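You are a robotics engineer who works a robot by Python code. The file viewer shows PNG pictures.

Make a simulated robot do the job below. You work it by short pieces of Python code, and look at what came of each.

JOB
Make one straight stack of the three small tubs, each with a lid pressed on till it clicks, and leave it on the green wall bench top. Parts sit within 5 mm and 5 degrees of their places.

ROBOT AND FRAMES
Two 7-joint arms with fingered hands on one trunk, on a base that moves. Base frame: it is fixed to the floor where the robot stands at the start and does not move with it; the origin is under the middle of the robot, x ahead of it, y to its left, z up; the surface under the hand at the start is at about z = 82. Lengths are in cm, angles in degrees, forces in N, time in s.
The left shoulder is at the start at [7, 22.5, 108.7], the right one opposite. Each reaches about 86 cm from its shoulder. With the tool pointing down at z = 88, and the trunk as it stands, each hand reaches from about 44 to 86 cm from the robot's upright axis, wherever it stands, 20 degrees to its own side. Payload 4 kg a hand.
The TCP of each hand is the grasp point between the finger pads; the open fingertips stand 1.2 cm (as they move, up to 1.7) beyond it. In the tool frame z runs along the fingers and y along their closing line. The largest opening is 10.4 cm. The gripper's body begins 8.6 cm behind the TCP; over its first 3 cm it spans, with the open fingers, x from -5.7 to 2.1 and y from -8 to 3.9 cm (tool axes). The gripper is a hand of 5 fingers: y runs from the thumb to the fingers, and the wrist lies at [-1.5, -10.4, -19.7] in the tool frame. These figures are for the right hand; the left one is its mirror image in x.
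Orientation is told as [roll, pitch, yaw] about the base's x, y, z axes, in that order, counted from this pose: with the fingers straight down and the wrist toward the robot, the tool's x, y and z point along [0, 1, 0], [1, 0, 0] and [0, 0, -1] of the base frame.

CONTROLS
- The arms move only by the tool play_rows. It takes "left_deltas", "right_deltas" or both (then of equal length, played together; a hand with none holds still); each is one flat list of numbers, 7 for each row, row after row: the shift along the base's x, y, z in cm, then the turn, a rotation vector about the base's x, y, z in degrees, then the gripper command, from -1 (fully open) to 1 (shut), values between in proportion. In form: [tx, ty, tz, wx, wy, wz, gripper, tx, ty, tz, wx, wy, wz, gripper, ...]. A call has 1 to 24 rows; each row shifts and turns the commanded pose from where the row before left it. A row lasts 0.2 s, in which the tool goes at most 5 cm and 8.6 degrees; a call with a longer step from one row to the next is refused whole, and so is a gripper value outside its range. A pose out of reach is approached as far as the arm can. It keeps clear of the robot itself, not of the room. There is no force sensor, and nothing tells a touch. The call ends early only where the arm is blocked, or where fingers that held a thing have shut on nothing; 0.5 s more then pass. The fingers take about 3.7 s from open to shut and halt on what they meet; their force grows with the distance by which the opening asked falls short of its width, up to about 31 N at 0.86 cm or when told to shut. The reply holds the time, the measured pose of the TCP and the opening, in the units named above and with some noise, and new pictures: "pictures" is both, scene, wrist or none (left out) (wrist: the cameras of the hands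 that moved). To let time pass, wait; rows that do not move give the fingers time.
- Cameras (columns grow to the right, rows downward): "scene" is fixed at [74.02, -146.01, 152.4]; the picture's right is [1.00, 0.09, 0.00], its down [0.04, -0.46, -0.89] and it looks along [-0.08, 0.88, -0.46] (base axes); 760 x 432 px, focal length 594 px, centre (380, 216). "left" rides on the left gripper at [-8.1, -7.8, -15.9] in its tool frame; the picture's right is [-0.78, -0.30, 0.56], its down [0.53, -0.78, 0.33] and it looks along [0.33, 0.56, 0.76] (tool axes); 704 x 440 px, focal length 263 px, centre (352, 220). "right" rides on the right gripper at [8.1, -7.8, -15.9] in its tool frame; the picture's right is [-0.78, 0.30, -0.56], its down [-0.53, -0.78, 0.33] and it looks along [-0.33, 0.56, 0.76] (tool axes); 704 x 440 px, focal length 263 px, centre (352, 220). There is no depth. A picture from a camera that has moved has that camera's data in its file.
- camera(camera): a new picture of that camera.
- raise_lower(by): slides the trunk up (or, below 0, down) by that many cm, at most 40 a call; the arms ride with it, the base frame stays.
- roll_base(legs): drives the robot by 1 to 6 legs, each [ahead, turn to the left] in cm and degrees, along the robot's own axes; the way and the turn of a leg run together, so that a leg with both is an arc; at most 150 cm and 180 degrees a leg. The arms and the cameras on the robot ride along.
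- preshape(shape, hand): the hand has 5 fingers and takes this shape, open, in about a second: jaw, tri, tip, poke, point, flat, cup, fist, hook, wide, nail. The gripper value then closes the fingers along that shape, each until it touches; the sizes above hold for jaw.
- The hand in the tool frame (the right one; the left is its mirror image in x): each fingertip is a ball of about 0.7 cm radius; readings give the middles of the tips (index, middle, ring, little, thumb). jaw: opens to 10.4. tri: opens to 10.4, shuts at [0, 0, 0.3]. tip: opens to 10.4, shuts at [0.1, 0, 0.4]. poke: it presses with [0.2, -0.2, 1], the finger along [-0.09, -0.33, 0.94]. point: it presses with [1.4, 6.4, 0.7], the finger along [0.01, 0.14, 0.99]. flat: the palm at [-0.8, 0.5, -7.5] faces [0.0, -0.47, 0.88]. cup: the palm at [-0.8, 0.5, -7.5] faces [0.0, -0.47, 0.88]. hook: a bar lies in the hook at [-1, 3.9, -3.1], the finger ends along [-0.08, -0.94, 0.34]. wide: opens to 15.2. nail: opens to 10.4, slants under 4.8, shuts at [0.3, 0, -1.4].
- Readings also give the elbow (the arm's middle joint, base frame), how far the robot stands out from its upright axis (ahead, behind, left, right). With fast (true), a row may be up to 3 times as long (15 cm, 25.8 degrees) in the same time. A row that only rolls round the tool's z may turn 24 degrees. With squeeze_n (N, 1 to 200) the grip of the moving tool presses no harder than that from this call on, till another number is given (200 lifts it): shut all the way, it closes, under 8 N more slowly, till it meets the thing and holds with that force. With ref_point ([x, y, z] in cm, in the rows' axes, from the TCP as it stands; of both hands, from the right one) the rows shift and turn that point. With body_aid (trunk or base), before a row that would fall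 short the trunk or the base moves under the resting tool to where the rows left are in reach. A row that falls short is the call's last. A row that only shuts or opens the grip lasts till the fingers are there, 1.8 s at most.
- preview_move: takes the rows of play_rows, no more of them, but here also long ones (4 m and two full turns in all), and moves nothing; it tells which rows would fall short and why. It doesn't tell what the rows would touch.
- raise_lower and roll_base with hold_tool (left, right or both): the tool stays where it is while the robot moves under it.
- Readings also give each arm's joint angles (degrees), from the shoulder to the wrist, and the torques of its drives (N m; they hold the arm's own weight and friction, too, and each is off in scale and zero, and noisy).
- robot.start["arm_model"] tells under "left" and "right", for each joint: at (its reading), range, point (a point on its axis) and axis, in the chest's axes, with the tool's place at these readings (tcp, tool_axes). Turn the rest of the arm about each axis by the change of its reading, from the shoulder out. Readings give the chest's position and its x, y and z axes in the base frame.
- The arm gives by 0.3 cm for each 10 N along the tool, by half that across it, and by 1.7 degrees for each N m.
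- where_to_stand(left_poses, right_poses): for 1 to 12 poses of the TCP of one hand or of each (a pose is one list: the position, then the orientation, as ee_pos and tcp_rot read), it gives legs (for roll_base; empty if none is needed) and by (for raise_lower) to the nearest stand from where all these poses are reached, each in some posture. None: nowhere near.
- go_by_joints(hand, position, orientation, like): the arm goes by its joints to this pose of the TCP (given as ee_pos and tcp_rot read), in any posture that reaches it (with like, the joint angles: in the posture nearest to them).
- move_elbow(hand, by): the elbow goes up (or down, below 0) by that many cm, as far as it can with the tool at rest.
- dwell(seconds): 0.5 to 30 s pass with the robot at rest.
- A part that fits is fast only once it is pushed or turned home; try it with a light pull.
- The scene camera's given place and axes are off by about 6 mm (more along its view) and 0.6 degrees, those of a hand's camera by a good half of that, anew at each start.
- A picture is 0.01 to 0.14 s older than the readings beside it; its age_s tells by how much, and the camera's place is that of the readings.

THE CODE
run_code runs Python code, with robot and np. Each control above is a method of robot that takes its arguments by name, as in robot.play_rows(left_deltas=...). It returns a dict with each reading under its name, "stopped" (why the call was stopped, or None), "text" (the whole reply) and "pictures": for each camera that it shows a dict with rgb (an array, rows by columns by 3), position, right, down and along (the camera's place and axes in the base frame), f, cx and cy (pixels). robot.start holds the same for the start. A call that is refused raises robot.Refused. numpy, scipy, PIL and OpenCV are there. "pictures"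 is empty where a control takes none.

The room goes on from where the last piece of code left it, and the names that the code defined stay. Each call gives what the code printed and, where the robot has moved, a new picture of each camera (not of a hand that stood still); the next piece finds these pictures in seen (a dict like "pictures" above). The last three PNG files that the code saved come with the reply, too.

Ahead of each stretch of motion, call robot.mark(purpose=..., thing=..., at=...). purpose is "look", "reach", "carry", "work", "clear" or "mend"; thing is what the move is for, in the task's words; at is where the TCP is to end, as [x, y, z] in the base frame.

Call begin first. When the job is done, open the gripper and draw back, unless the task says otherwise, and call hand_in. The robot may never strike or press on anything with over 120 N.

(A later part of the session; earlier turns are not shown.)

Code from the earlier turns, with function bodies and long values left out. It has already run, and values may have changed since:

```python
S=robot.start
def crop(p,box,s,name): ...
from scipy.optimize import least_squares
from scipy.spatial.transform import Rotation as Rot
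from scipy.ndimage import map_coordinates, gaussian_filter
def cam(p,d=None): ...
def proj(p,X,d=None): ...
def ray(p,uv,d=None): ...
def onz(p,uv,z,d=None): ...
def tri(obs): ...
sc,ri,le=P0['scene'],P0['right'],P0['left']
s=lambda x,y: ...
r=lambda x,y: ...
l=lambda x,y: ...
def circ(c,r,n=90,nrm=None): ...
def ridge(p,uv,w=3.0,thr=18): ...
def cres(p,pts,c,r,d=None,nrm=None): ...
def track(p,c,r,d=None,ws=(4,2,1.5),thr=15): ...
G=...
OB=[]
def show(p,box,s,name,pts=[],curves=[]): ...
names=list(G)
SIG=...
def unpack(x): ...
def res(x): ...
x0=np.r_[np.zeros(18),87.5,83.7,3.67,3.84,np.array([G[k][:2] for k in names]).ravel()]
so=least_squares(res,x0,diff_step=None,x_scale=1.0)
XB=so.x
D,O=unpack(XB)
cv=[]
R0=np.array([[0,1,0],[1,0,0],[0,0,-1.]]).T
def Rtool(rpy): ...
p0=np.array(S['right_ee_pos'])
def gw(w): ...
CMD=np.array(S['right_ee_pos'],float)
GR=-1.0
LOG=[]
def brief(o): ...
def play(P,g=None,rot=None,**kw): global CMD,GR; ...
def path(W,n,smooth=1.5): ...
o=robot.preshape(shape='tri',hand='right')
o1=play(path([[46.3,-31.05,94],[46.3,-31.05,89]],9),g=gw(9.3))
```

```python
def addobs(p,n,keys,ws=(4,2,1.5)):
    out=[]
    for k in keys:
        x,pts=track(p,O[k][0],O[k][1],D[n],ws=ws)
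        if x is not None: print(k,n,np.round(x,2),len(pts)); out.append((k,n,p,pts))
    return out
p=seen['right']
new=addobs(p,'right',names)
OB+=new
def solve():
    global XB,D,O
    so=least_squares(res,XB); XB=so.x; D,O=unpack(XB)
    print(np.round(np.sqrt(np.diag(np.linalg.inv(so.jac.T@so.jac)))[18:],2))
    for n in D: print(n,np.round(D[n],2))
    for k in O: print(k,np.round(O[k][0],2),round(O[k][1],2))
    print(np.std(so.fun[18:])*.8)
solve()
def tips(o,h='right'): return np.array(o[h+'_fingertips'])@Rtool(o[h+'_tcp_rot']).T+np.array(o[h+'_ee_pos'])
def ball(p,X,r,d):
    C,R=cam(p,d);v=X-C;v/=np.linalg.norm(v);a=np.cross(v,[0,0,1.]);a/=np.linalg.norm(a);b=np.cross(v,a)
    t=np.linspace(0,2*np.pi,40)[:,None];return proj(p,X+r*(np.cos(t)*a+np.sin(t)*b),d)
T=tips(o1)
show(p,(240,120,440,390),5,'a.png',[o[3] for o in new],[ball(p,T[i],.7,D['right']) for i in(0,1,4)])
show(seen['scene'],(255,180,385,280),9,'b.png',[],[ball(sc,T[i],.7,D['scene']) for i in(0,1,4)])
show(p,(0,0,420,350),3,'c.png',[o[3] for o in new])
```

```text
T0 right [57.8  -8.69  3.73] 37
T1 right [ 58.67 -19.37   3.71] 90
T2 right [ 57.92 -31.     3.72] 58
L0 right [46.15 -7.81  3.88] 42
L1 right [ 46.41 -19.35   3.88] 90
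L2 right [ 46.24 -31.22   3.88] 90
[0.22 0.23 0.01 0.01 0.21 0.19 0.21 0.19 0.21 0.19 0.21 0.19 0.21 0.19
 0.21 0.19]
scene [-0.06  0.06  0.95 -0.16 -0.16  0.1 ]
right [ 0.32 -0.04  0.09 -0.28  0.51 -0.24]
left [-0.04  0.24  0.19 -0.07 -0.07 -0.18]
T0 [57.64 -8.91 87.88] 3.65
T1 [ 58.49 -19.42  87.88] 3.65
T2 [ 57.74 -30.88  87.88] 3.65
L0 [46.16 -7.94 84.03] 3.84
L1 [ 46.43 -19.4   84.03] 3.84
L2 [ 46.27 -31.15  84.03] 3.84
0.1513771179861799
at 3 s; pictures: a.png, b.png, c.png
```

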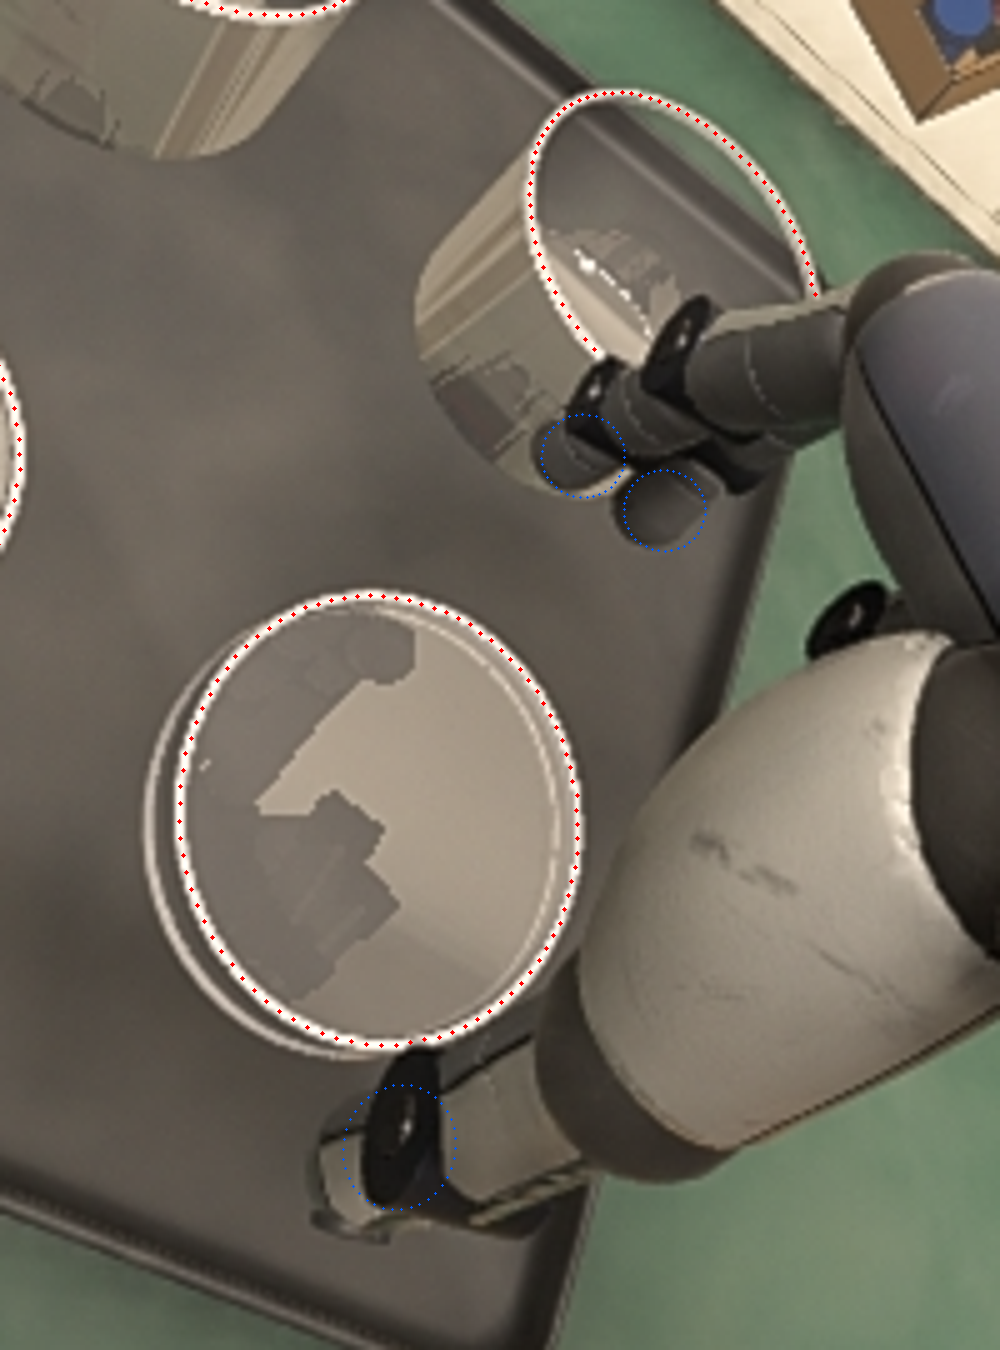

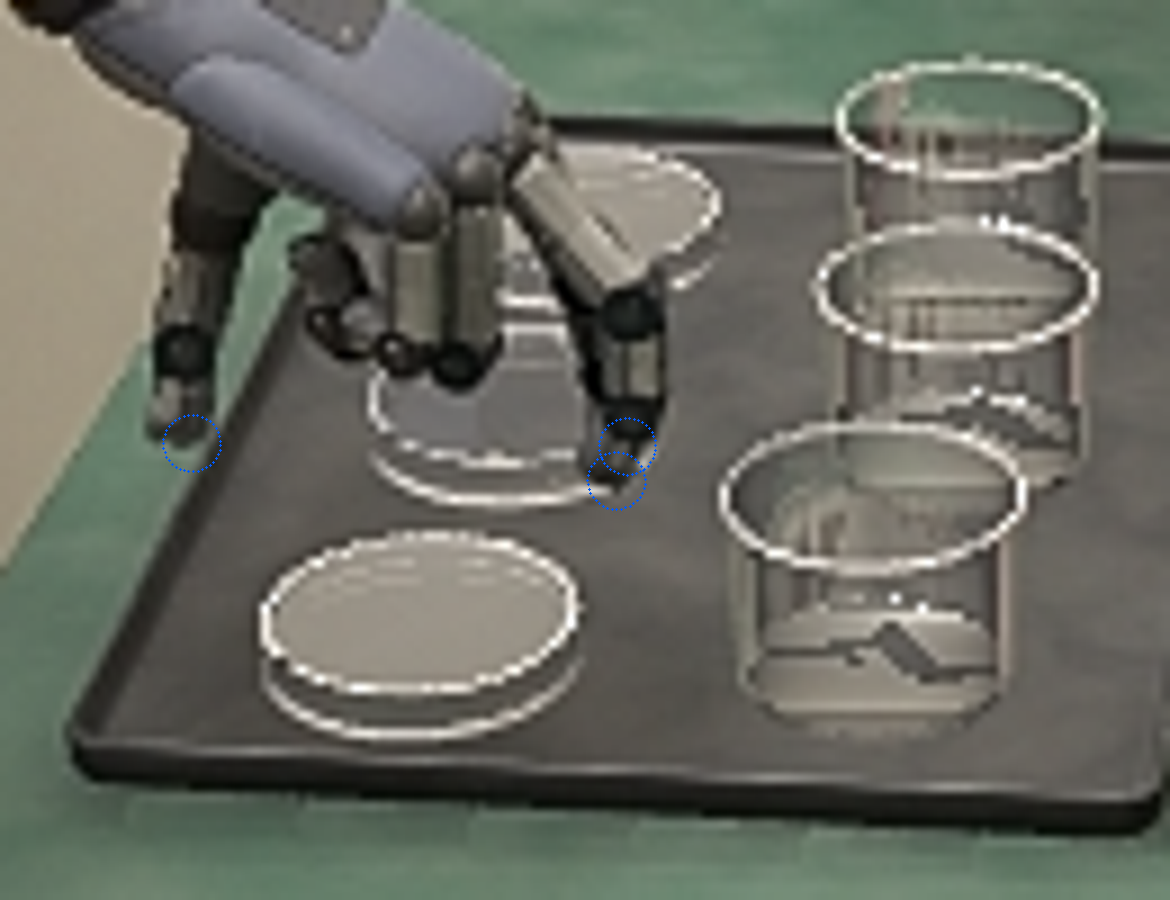

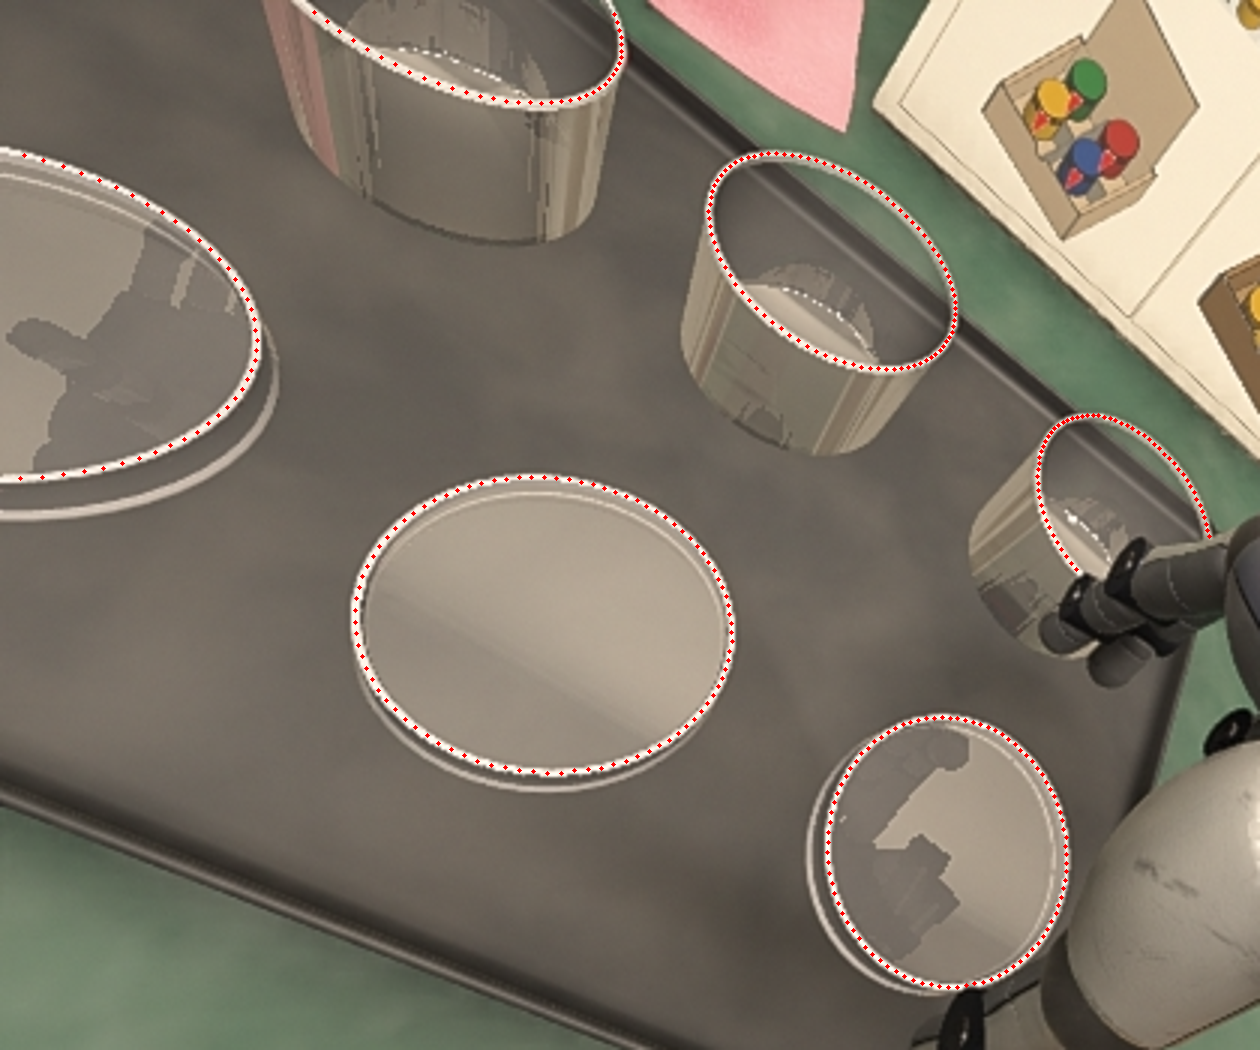

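```python
TR=tips(S);TL=tips(S,'left')
show(sc,(235,105,330,160),12,'a.png',[],[ball(sc,t,.7,D['scene']) for t in TR])
show(sc,(340,65,420,120),12,'b.png',[],[ball(sc,t,.7,D['scene']) for t in TL])
ims=[robot.camera(camera='scene')['pictures']['scene'] for i in range(6)]
av=dict(ims[0]);av['rgb']=np.mean([i['rgb'] for i in ims],0).astype(np.uint8)
av2=dict(av);av2['rgb']=(255*(av['rgb']/255.)**0.6).astype(np.uint8)
show(av2,(262,205,342,245),14,'c.png',[],[])
```

```text
at 3 s; pictures: a.png, b.png, c.png
```

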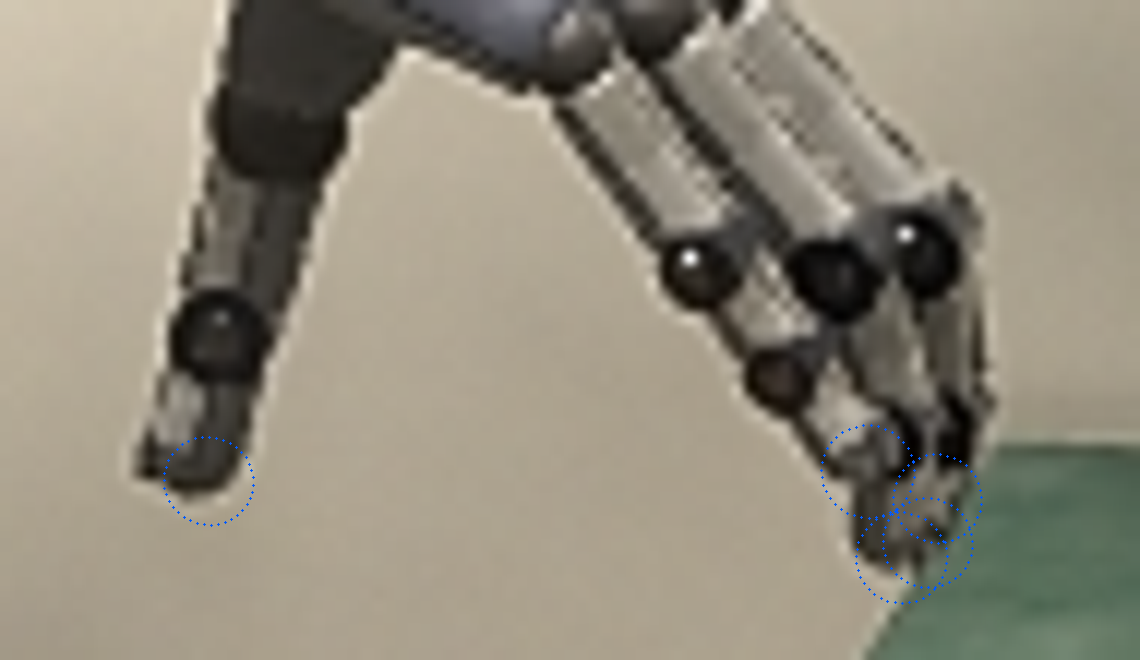

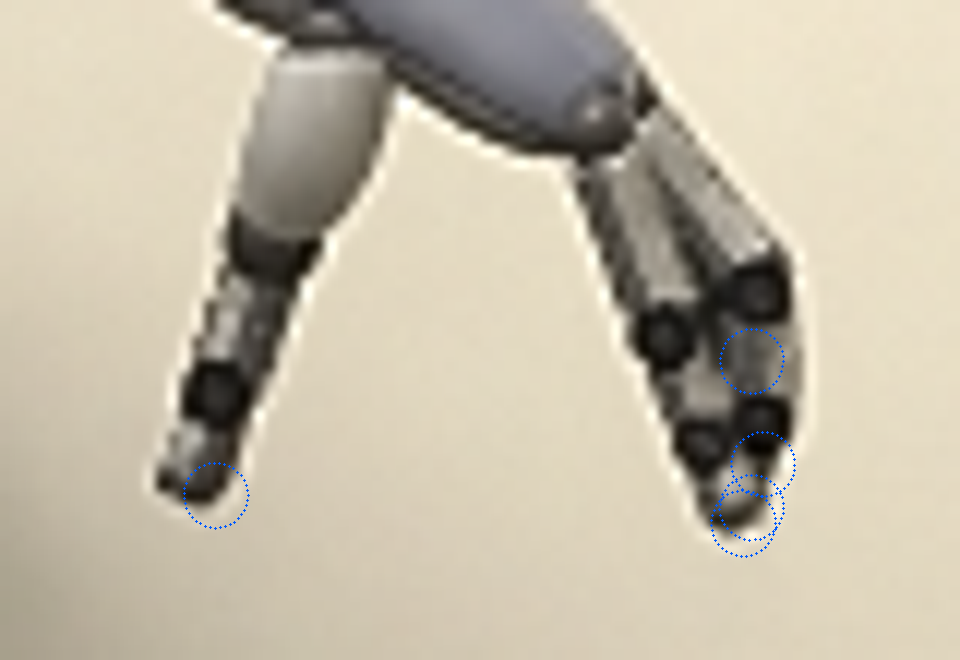

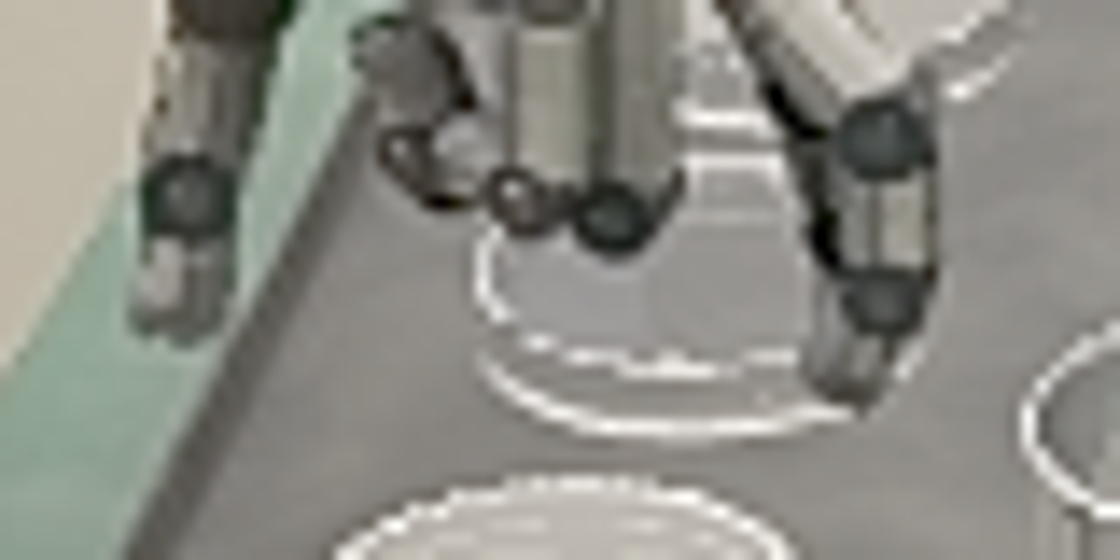

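```python
PT=[('scene',sc,TR[4],(235+193/12,105+450/12)),('scene',sc,TR[2],(235+890/12,105+527/12)),
('scene',sc,TL[4],(340+200/12,65+472/12)),('scene',sc,TL[0],(340+730/12,65+503/12)),
('scene',sc,T[4],(262+185/14,205+303/14)),('scene',sc,T[1],(262+845/14,205+365/14)),
('right',p,T[0],(240+573/5,120+455/5)),('right',p,T[1],(240+656/5,120+508/5))]
res0=res
def res(x):
    D,O=unpack(x)
    return np.concatenate([res0(x)]+[(proj(pp,X,D[n])[0]-uv)/0.7 for n,pp,X,uv in PT])
solve()
print([np.round(proj(pp,X,D[n])[0]-uv,1) for n,pp,X,uv in PT])
# lower ring of lids
for k in('L0','L1','L2'):
  for pp,n in((p,'right'),(sc,'scene')):
    c,r_=O[k]
    pts=ridge(pp,proj(pp,circ(c-[0,0,1.27],r_+.02),D[n]),1.5,10)
    pts=pts[abs(cres(pp,pts,c,r_,D[n]))>2.5]
    so=least_squares(lambda x:cres(pp,pts,c-[0,0,x[0]],r_,D[n]),[1.27],loss='cauchy',f_scale=.4);print(k,n,len(pts),so.x,np.std(so.fun))
print(tri([(sc,(200,335.5),D['scene']),(ri,(327,437),D['right'])]))
print(tri([(le,l(268,78),D['left']),(ri,r(812,185),D['right']),(p,(873/3,104/3),D['right'])]))
print(tri([(le,l(320,127),D['left']),(ri,r(780,215),D['right']),(p,(846/3,133/3),D['right'])]))
zf=O['L0'][0][2]-1.4
show(p,(80,0,420,250),4,'c.png',[],[proj(p,circ([*O[k][0][:2],zf],3.45),D['right']) for k in('T0','T1','T2')])
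```

```text
[0.06 0.06 0.01 0.01 0.06 0.05 0.06 0.05 0.05 0.05 0.07 0.06 0.05 0.05
 0.05 0.05]
scene [ 0.04  0.49  0.82 -0.15 -0.24  0.15]
right [ 0.48 -0.01  0.63 -0.28  0.51 -0.25]
left [ 0.26 -0.    0.54 -0.18 -0.14 -0.1 ]
T0 [57.98 -9.23 87.54] 3.65
T1 [ 58.82 -19.74  87.54] 3.65
T2 [ 58.07 -31.2   87.54] 3.65
L0 [46.5  -8.26 83.69] 3.84
L1 [ 46.76 -19.72  83.69] 3.84
L2 [ 46.6  -31.48  83.69] 3.84
0.1522844233967317
[array([0.1, 0.2]), array([-0.3,  0.2]), array([0.3, 0.3]), array([0. , 0.1]), array([-0.1,  0.5]), array([-0.1,  0.2]), array([ 0.1, -0.4]), array([0.2, 0.2])]
L0 right 17 [1.40821195] 0.6096578667215762
L0 scene 38 [1.18704711] 0.1464142015885458
L1 right 6 [1.81988869] 1.2597653095401495
L1 scene 42 [1.21951045] 0.18588007017363917
L2 right 29 [1.62370783] 0.75897890916159
L2 scene 40 [1.27410173] 0.20382238109556533
(array([ 33.82425521, -61.47096806,  81.77542254]), [[0.8, 0.1], [-0.0, 1.2]])
(array([ 73.78759542, -15.43780223,  82.4173287 ]), [[0.3, -0.5], [-0.2, -0.4], [-0.5, 0.6]])
(array([ 71.3542853 , -15.4687099 ,  82.20205728]), [[-0.0, -0.9], [-0.5, 0.2], [-0.3, 0.2]])
at 3 s; pictures: c.png
```

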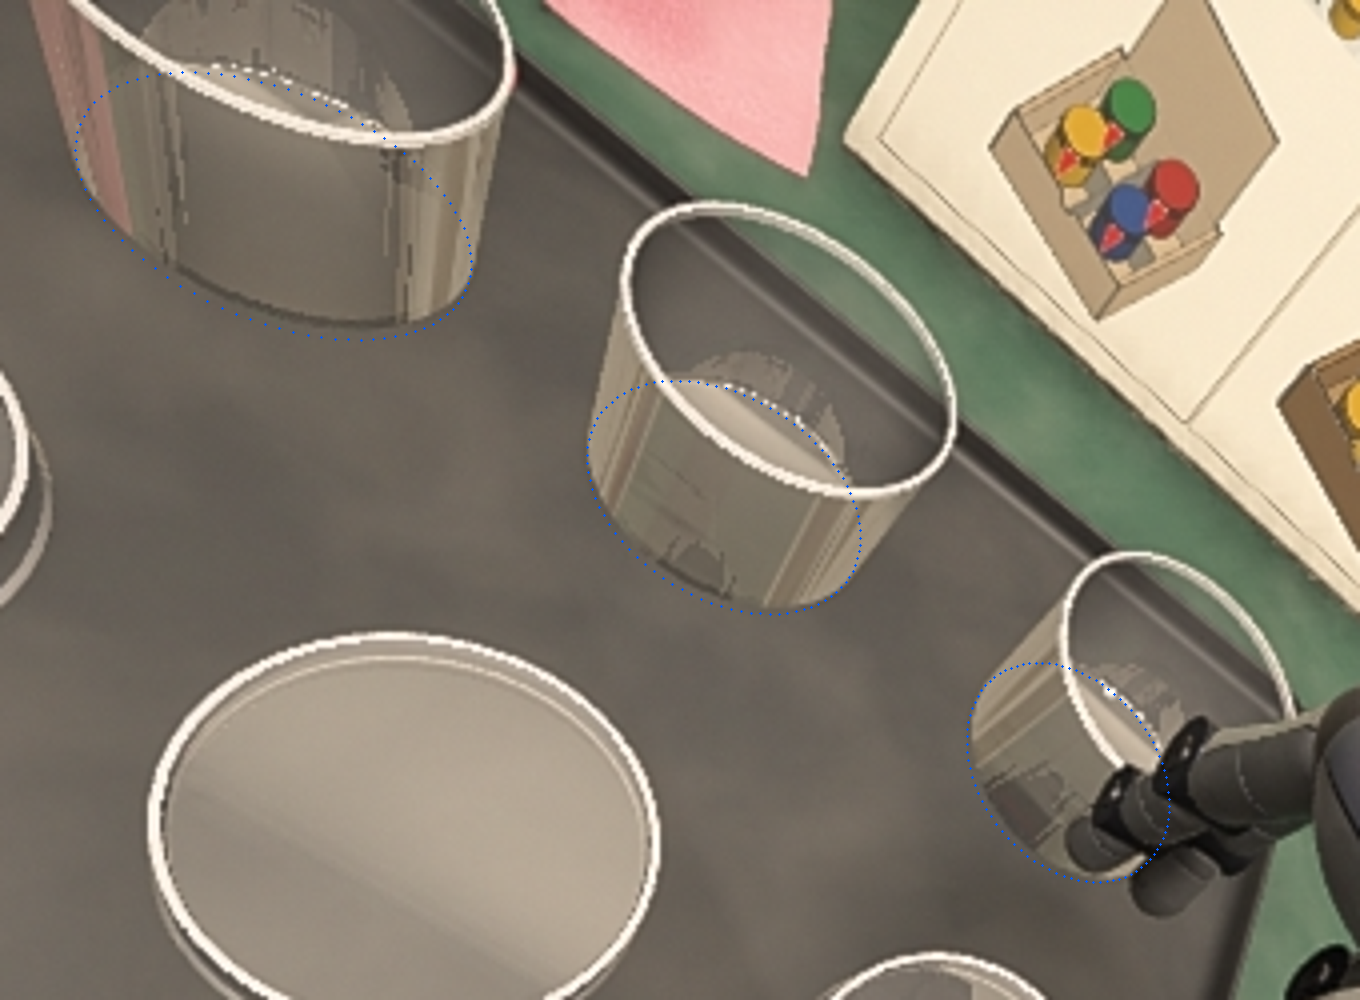

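```python
robot.mark(purpose='reach',thing='first lid',at=[46.62,-31.45,83.88])
o=play(path([[46.62,-31.45,86],[46.62,-31.45,83.92]],5,smooth=.6),pictures='none')
o2=play([CMD]*2,g=[gw(7.6),gw(6.8)],squeeze_n=18)
p=o2['pictures']['right'];T=tips(o2)
show(p,(240,120,440,390),4,'a.png',[],[ball(p,T[i],.7,D['right']) for i in(0,1,4)]+[proj(p,circ(*O['L2']),D['right'])])
show(o2['pictures']['scene'],(255,200,385,280),9,'b.png',[],[ball(sc,T[i],.7,D['scene']) for i in(0,1,4)]+[proj(sc,circ(*O['L2']),D['scene'])])
```

```text
t 4.7 stop None cmd [ 46.62 -31.45  83.92] pos [46.61, -31.51, 83.88] rot [0.1, 0.0, 0.2] w 9.11
  tips [[0.86, 5.24, 0.44], [-0.93, 5.27, 0.42], [-2.53, -0.73, -5.5], [-3.64, -0.82, -6.17], [-0.1, -5.51, 0.37]]
  q [29.2, 73.9, -32.8, 128.8, 50.1, -71.4, 49.3] tau [7.68, 9.13, 9.03, 1.26, -0.65, 0.56, -0.01] chest [-0.01, -0.08, 108.6]
t 6.2 stop None cmd [ 46.62 -31.45  83.92] pos [46.61, -31.51, 83.87] rot [0.1, 0.0, 0.2] w 6.82
  tips [[0.78, 4.03, 0.35], [-0.92, 4.15, 0.44], [-2.5, -0.7, -5.62], [-3.64, -0.82, -6.17], [0.05, -4.1, 0.29]]
  q [29.2, 73.8, -32.8, 128.7, 50.1, -71.4, 49.2] tau [7.64, 9.79, 9.03, 1.48, -0.64, 0.62, 0.02] chest [-0.02, -0.08, 108.6]
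at 6 s; pictures: scene, right, a.png, b.png
```

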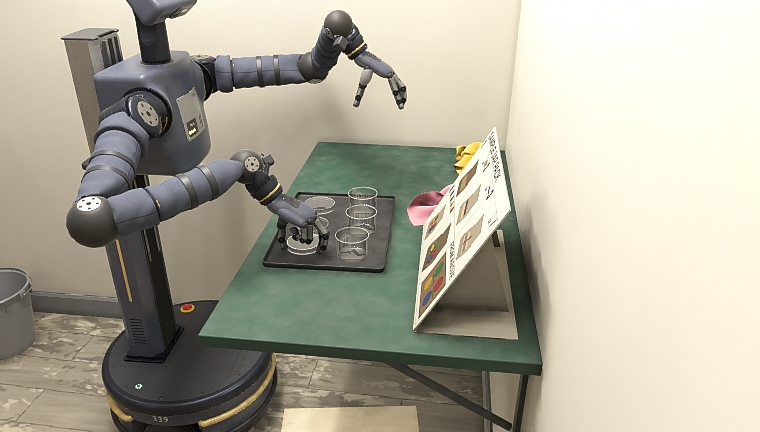

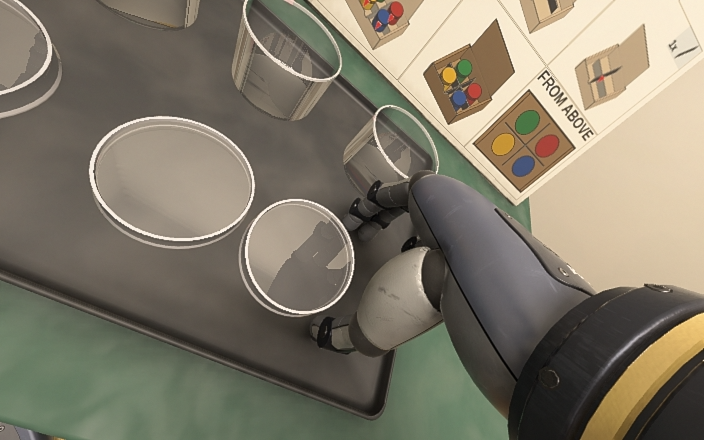

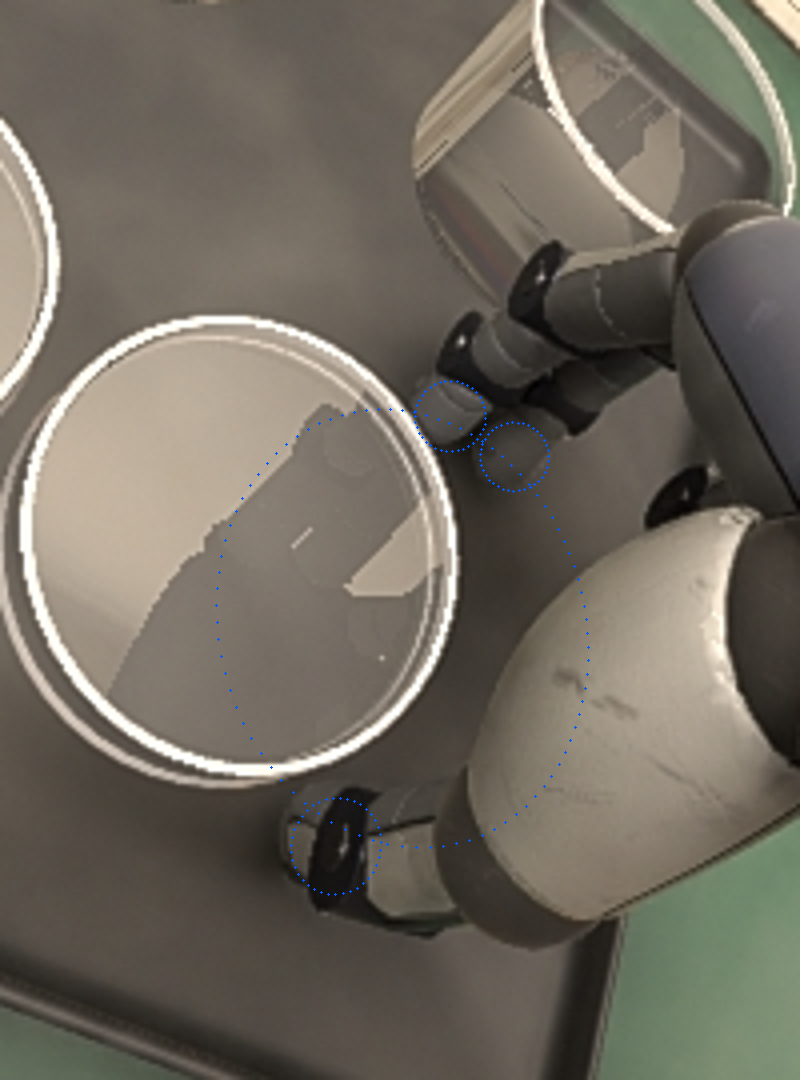

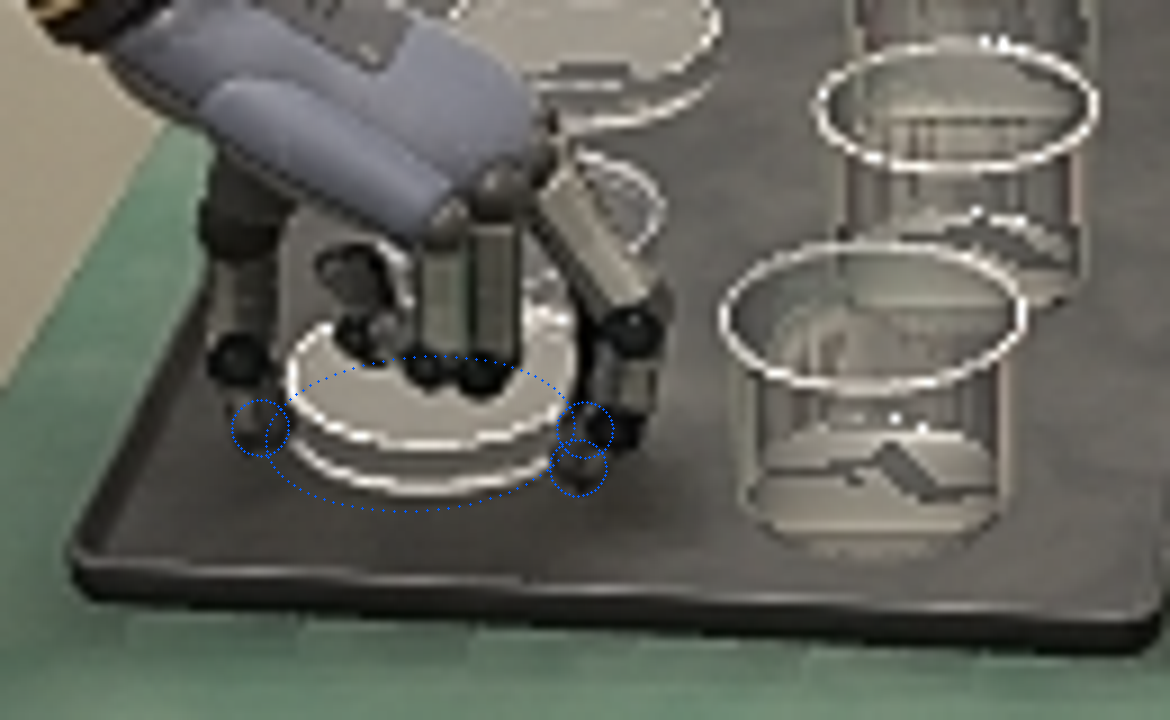

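```python
def fit3(views,c,r,tilt=False,ws=(5,2,1.5),thr=15,verbose=True):
    x=np.r_[c,0,0] if tilt else np.array(c,float)
    for w in ws:
        nr=x[3:] if tilt else None
        PP=[ridge(pp,proj(pp,circ(x[:3],r,120,nr),D[n]),min(w,2) if n=='scene' else w,thr) for pp,n in views]
        f=lambda x:np.concatenate([cres(pp,pts,x[:3],r,D[n],x[3:] if tilt else None) for (pp,n),pts in zip(views,PP) if len(pts)])
        so=least_squares(f,x,loss='cauchy',f_scale=.4);x=so.x
    if verbose: print(np.round(x,2),[len(q) for q in PP],'med',np.round(np.median(abs(so.fun)),2))
    return x,PP
c=onz(p,(240+240/4,120+545/4),83.69,D['right'])[0];print(c)
V=[(p,'right'),(o2['pictures']['scene'],'scene')]
x,PP=fit3(V,c,3.84,True)
print(np.round(T,2),np.linalg.norm((T-x[:3])[:,:2],axis=1))
V=[(seen['right'],'right'),(seen['scene'],'scene')]
x,PP=fit3(V,c,3.84,True)
for k in('L1','T1','T2'): fit3(V,*O[k])
pb=dict(seen['right']);pb['rgb']=(255*(pb['rgb']/255.)**0.6).astype(np.uint8)
show(pb,(230,170,420,370),6,'a.png')
```

```text
[ 45.99453112 -27.93973262  83.69      ]
[ 4.650e+01 -2.822e+01  8.361e+01 -2.000e-02  9.400e-01] [116, 77] med 0.18
[[ 50.64 -30.72  83.52]
 [ 50.76 -32.41  83.43]
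 [ 45.92 -34.02  89.49]
 [ 45.8  -35.16  90.03]
 [ 42.51 -31.47  83.58]] [4.83391027 5.9841106  5.83590808 6.98315828 5.15159862]
[ 46.5  -28.21  83.62  -0.09   1.  ] [111, 77] med 0.15
[ 46.78 -19.74  83.55] [120, 50] med 0.11
[ 58.76 -19.75  87.46] [93, 120] med 0.3
[ 58.01 -31.16  87.44] [99, 120] med 0.29
at 6 s; pictures: a.png
```

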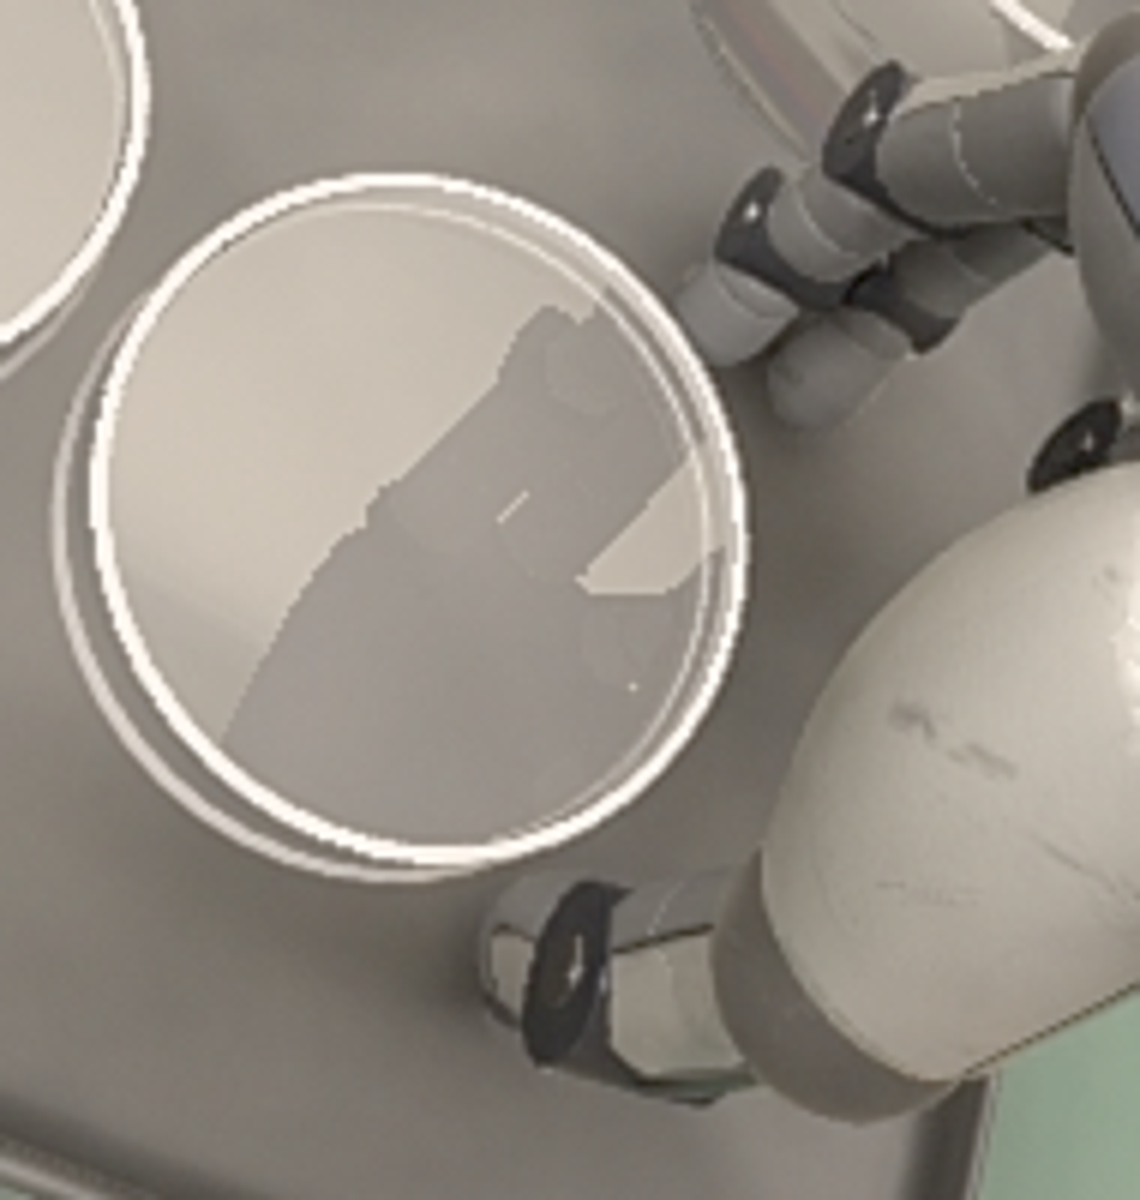

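```python
robot.mark(purpose='mend',thing='first lid',at=[46.5,-27.7,83.5])
o=play(path([[46.6,-31.3,86],[46.5,-27.65,87.3]],4,smooth=.8),g=gw(9.3),pictures='none')
o=robot.preshape(shape='jaw',hand='right');brief(o)
o=play(path([[46.52,-27.62,83.55]],5),g=gw(8.9))
def look(o,extra=[],sb=(255,200,385,280),rb=(240,150,440,390)):
    p=o['pictures']['right'];s_=o['pictures']['scene'];T=tips(o)
    show(p,rb,4,'a.png',[],[ball(p,T[i],.7,D['right']) for i in(0,1,2,4)]+[proj(p,e,D['right']) for e in extra])
    show(s_,sb,8,'b.png',[],[proj(sc,e,D['scene']) for e in extra])
def views(o): return [(o['pictures']['right'],'right'),(o['pictures']['scene'],'scene')]
x,_=fit3(views(o),[46.5,-28.2,83.6],3.84,True)
T=tips(o);print(np.round(T,2),np.linalg.norm((T-x[:3])[:,:2],axis=1))
look(o)
```

```text
t 7.5 stop None cmd [ 46.5  -27.65  87.3 ] pos [46.56, -27.59, 87.48] rot [0.1, 0.0, 0.1] w 9.47
  tips [[0.92, 5.31, 0.37], [-0.88, 5.3, 0.43], [-2.5, -0.7, -5.62], [-3.64, -0.82, -6.17], [-0.04, -5.39, 0.26]]
  q [38.0, 65.6, -33.6, 131.8, 50.5, -84.9, 51.3] tau [8.82, 7.34, 8.27, 1.08, -0.58, 0.48, -0.02] chest [-0.02, -0.08, 108.6]
t 8.4 stop None cmd [ 46.5  -27.65  87.3 ] pos [46.57, -27.61, 87.45] rot [0.1, 0.1, 0.2] w 10.28
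  tips [[0.57, 5.72, 0.3], [-1.08, 5.95, 0.43], [-2.73, 5.43, 0.24], [-4.27, 4.73, -1.5], [0.01, -5.9, 0.22]]
  q [37.9, 65.6, -33.5, 131.8, 50.6, -84.8, 51.2] tau [8.6, 7.99, 8.64, 1.39, -0.78, 0.64, -0.01] chest [-0.02, -0.07, 108.6]
t 9.9 stop None cmd [ 46.52 -27.62  83.55] pos [46.56, -27.6, 83.65] rot [0.1, 0.1, 0.1] w 9.08
  tips [[0.58, 5.27, 0.48], [-1.11, 5.13, 0.4], [-2.67, 5.22, 0.03], [-4.25, 5.26, -1.67], [0.03, -5.18, 0.28]]
  q [32.4, 65.8, -35.7, 131.0, 44.8, -79.6, 52.3] tau [8.29, 8.67, 8.76, 1.93, -0.7, 0.58, 0.01] chest [-0.03, -0.08, 108.6]
[ 46.48 -28.25  83.67  -0.39   0.76] [71, 83] med 0.12
[[ 51.83 -27.01  83.16]
 [ 51.69 -28.7   83.24]
 [ 51.78 -30.26  83.61]
 [ 51.83 -31.84  85.3 ]
 [ 41.38 -27.58  83.38]] [5.49064538 5.2325917  5.67587408 6.44881701 5.14241036]
at 10 s; pictures: scene, right, a.png, b.png
```

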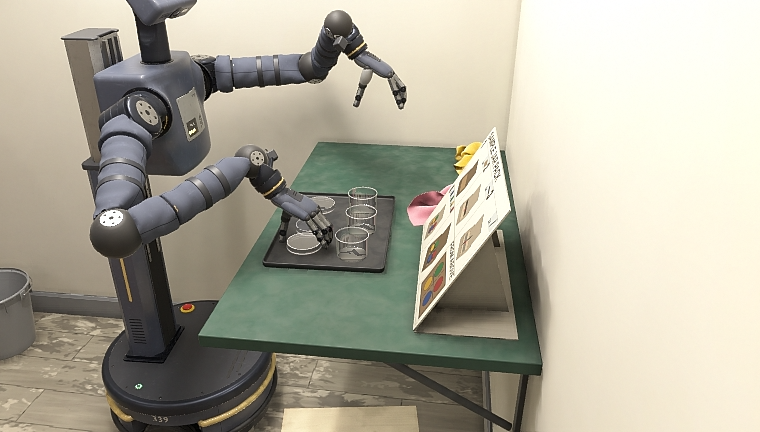

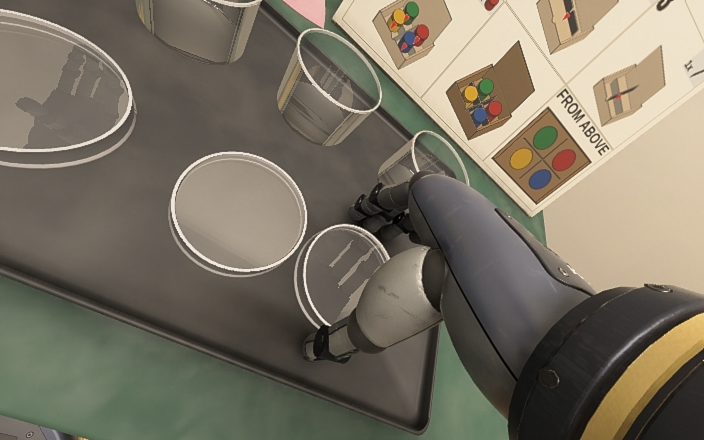

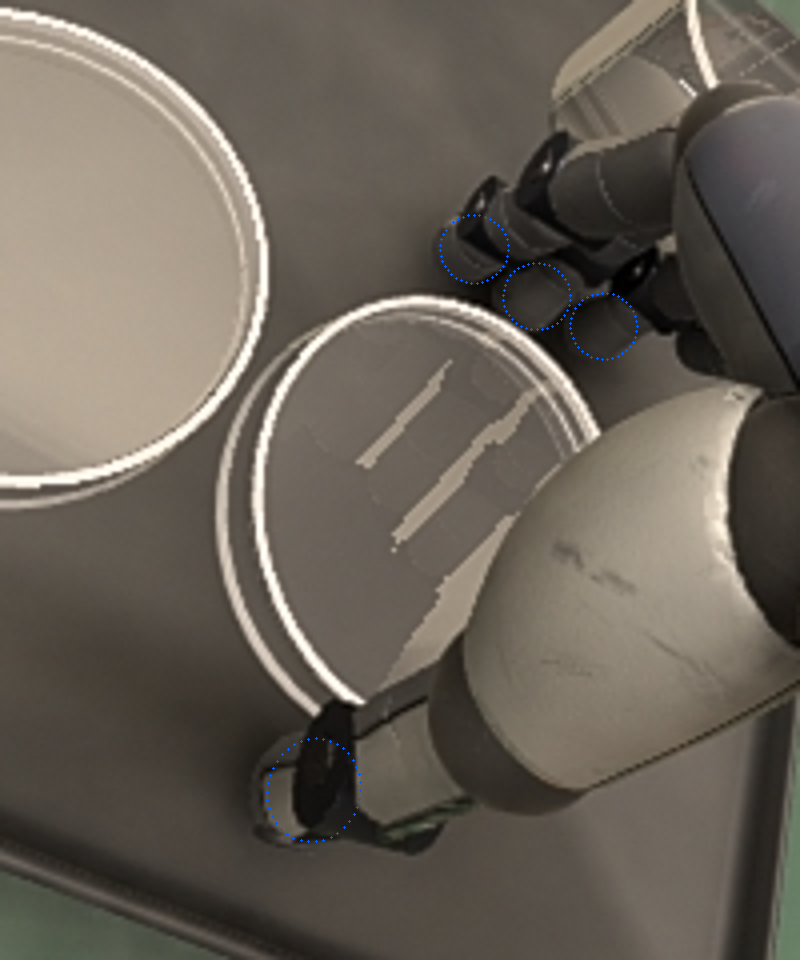

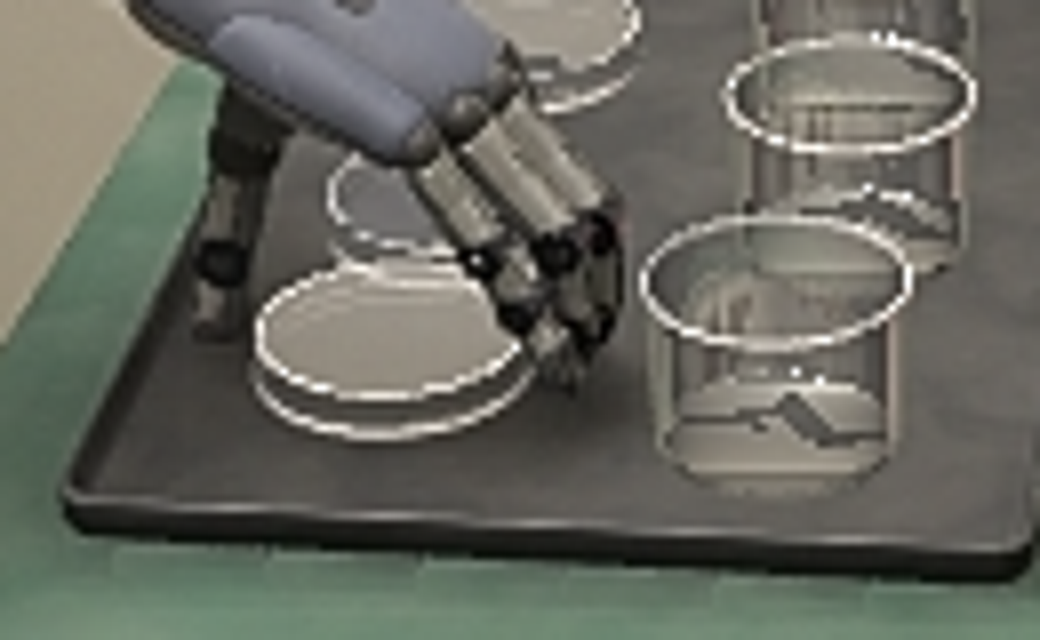

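```python
q=CMD+[-.06,0,-.15]
o3=play([q,q],g=[gw(8.2),gw(6.5)],squeeze_n=5)
x,_=fit3(views(o3),[46.5,-28.2,83.6],3.84,True)
T=tips(o3);print(np.round(T,2),np.linalg.norm((T-x[:3])[:,:2],axis=1))
look(o3)
```

```text
t 11.0 stop None cmd [ 46.46 -27.62  83.4 ] pos [46.46, -27.42, 83.52] rot [0.1, -0.1, 0.2] w 7.78
  tips [[0.59, 4.53, 0.38], [-1.04, 4.7, 0.35], [-2.7, 4.23, 0.0], [-4.3, 4.12, -1.28], [0.11, -4.58, 0.27]]
  q [32.1, 66.0, -35.6, 131.2, 44.5, -79.3, 52.5] tau [7.73, 7.67, 7.43, 1.36, -0.57, 0.41, -0.03] chest [-0.03, -0.06, 108.6]
[ 46.52 -28.27  83.72   0.39   0.93] [71, 87] med 0.11
[[ 50.99 -26.81  83.15]
 [ 51.16 -28.44  83.18]
 [ 50.7  -30.11  83.52]
 [ 50.59 -31.71  84.8 ]
 [ 41.88 -27.33  83.24]] [4.69793492 4.64575316 4.563483   5.32918432 4.73648152]
at 11 s; pictures: scene, right, a.png, b.png
```

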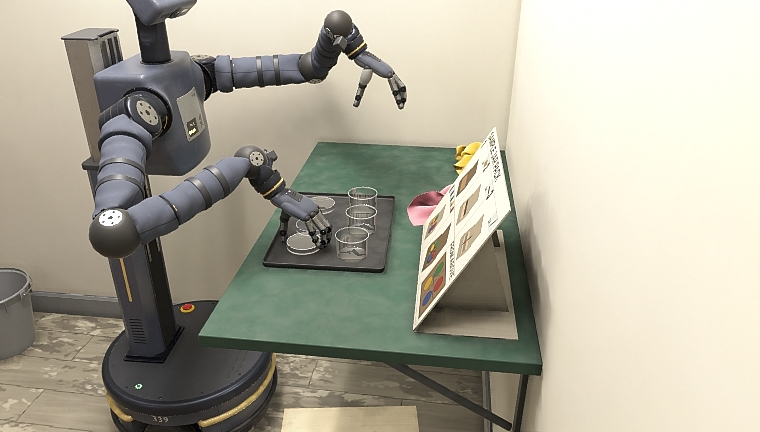

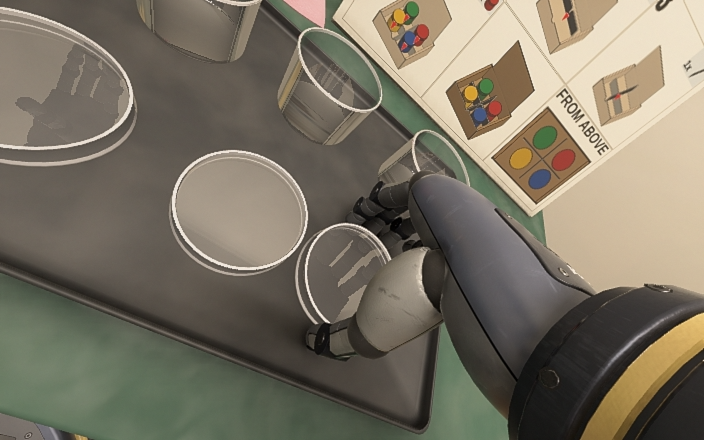

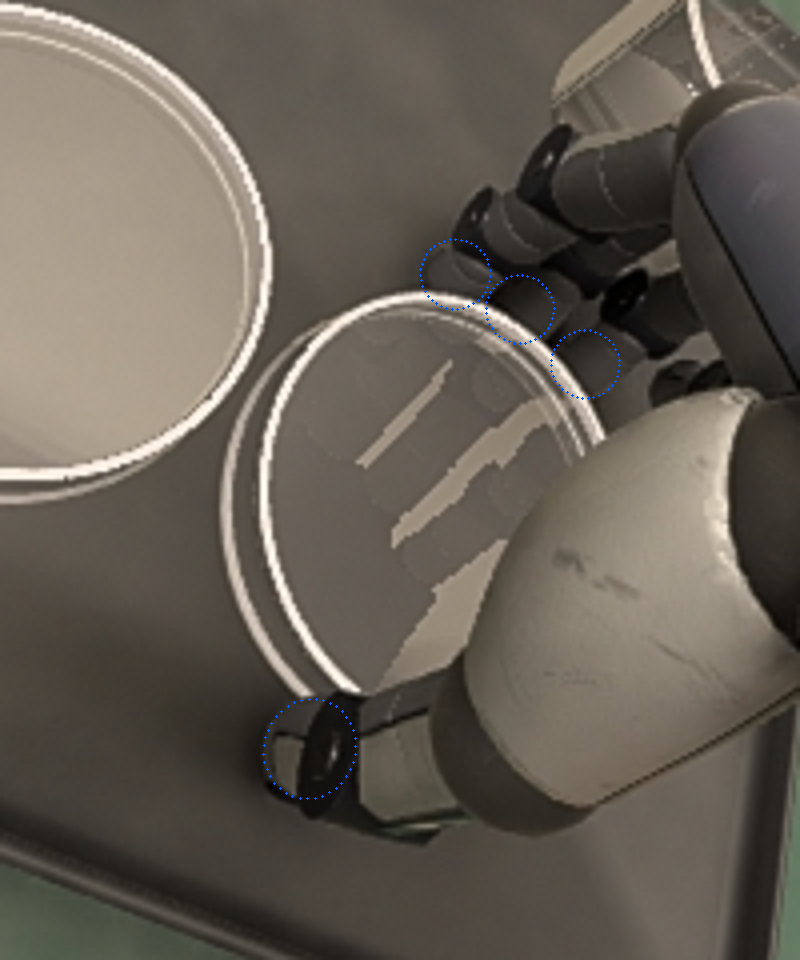

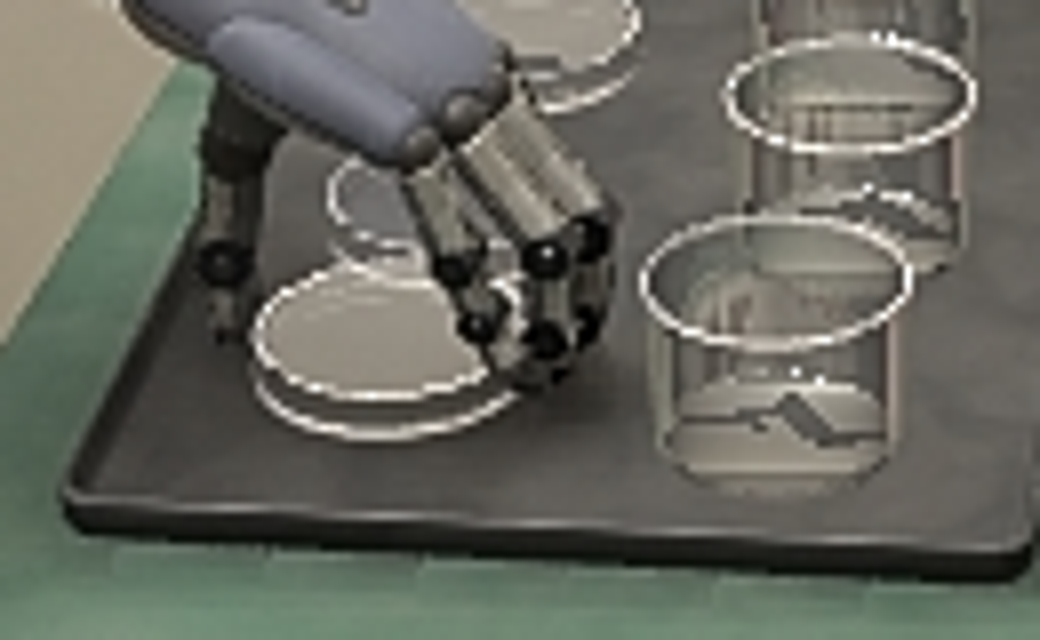

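```python
robot.mark(purpose='carry',thing='first lid',at=[58.0,-30.4,88.0])
o4=play(path([[46.5,-27.62,91.0],[57.95,-30.5,91.0],[57.95,-30.5,89.4]],12,smooth=1.1))
def lidin(o,off,tilt=True):
    P=np.array(o['right_ee_pos']);x,PP=fit3(views(o),P+off,3.84,tilt,ws=(3,2,1.5));print(' lid-TCP',np.round(x[:3]-P,2));return x
x=lidin(o4,[.06,-.85,.17])
look(o4,[circ(x[:3],3.84,60,x[3:]),circ(*O['T2'],60)],sb=(300,190,400,275))
```

```text
t 13.8 stop None cmd [ 57.95 -30.5   89.4 ] pos [58.14, -30.57, 89.48] rot [0.1, 0.1, 0.2] w 7.95
  tips [[0.59, 4.53, 0.38], [-1.11, 4.64, 0.41], [-2.74, 4.31, 0.02], [-4.18, 3.98, -1.24], [-0.06, -4.63, 0.3]]
  q [50.8, 52.9, -36.2, 106.3, 50.3, -84.8, 34.5] tau [11.73, 5.74, 9.14, 2.36, -0.62, 0.89, 0.06] chest [-0.02, -0.08, 108.6]
[ 58.05 -31.19  89.53   0.84   0.75] [70, 98] med 0.11
 lid-TCP [-0.09 -0.62  0.05]
at 14 s; pictures: scene, right, a.png, b.png
```

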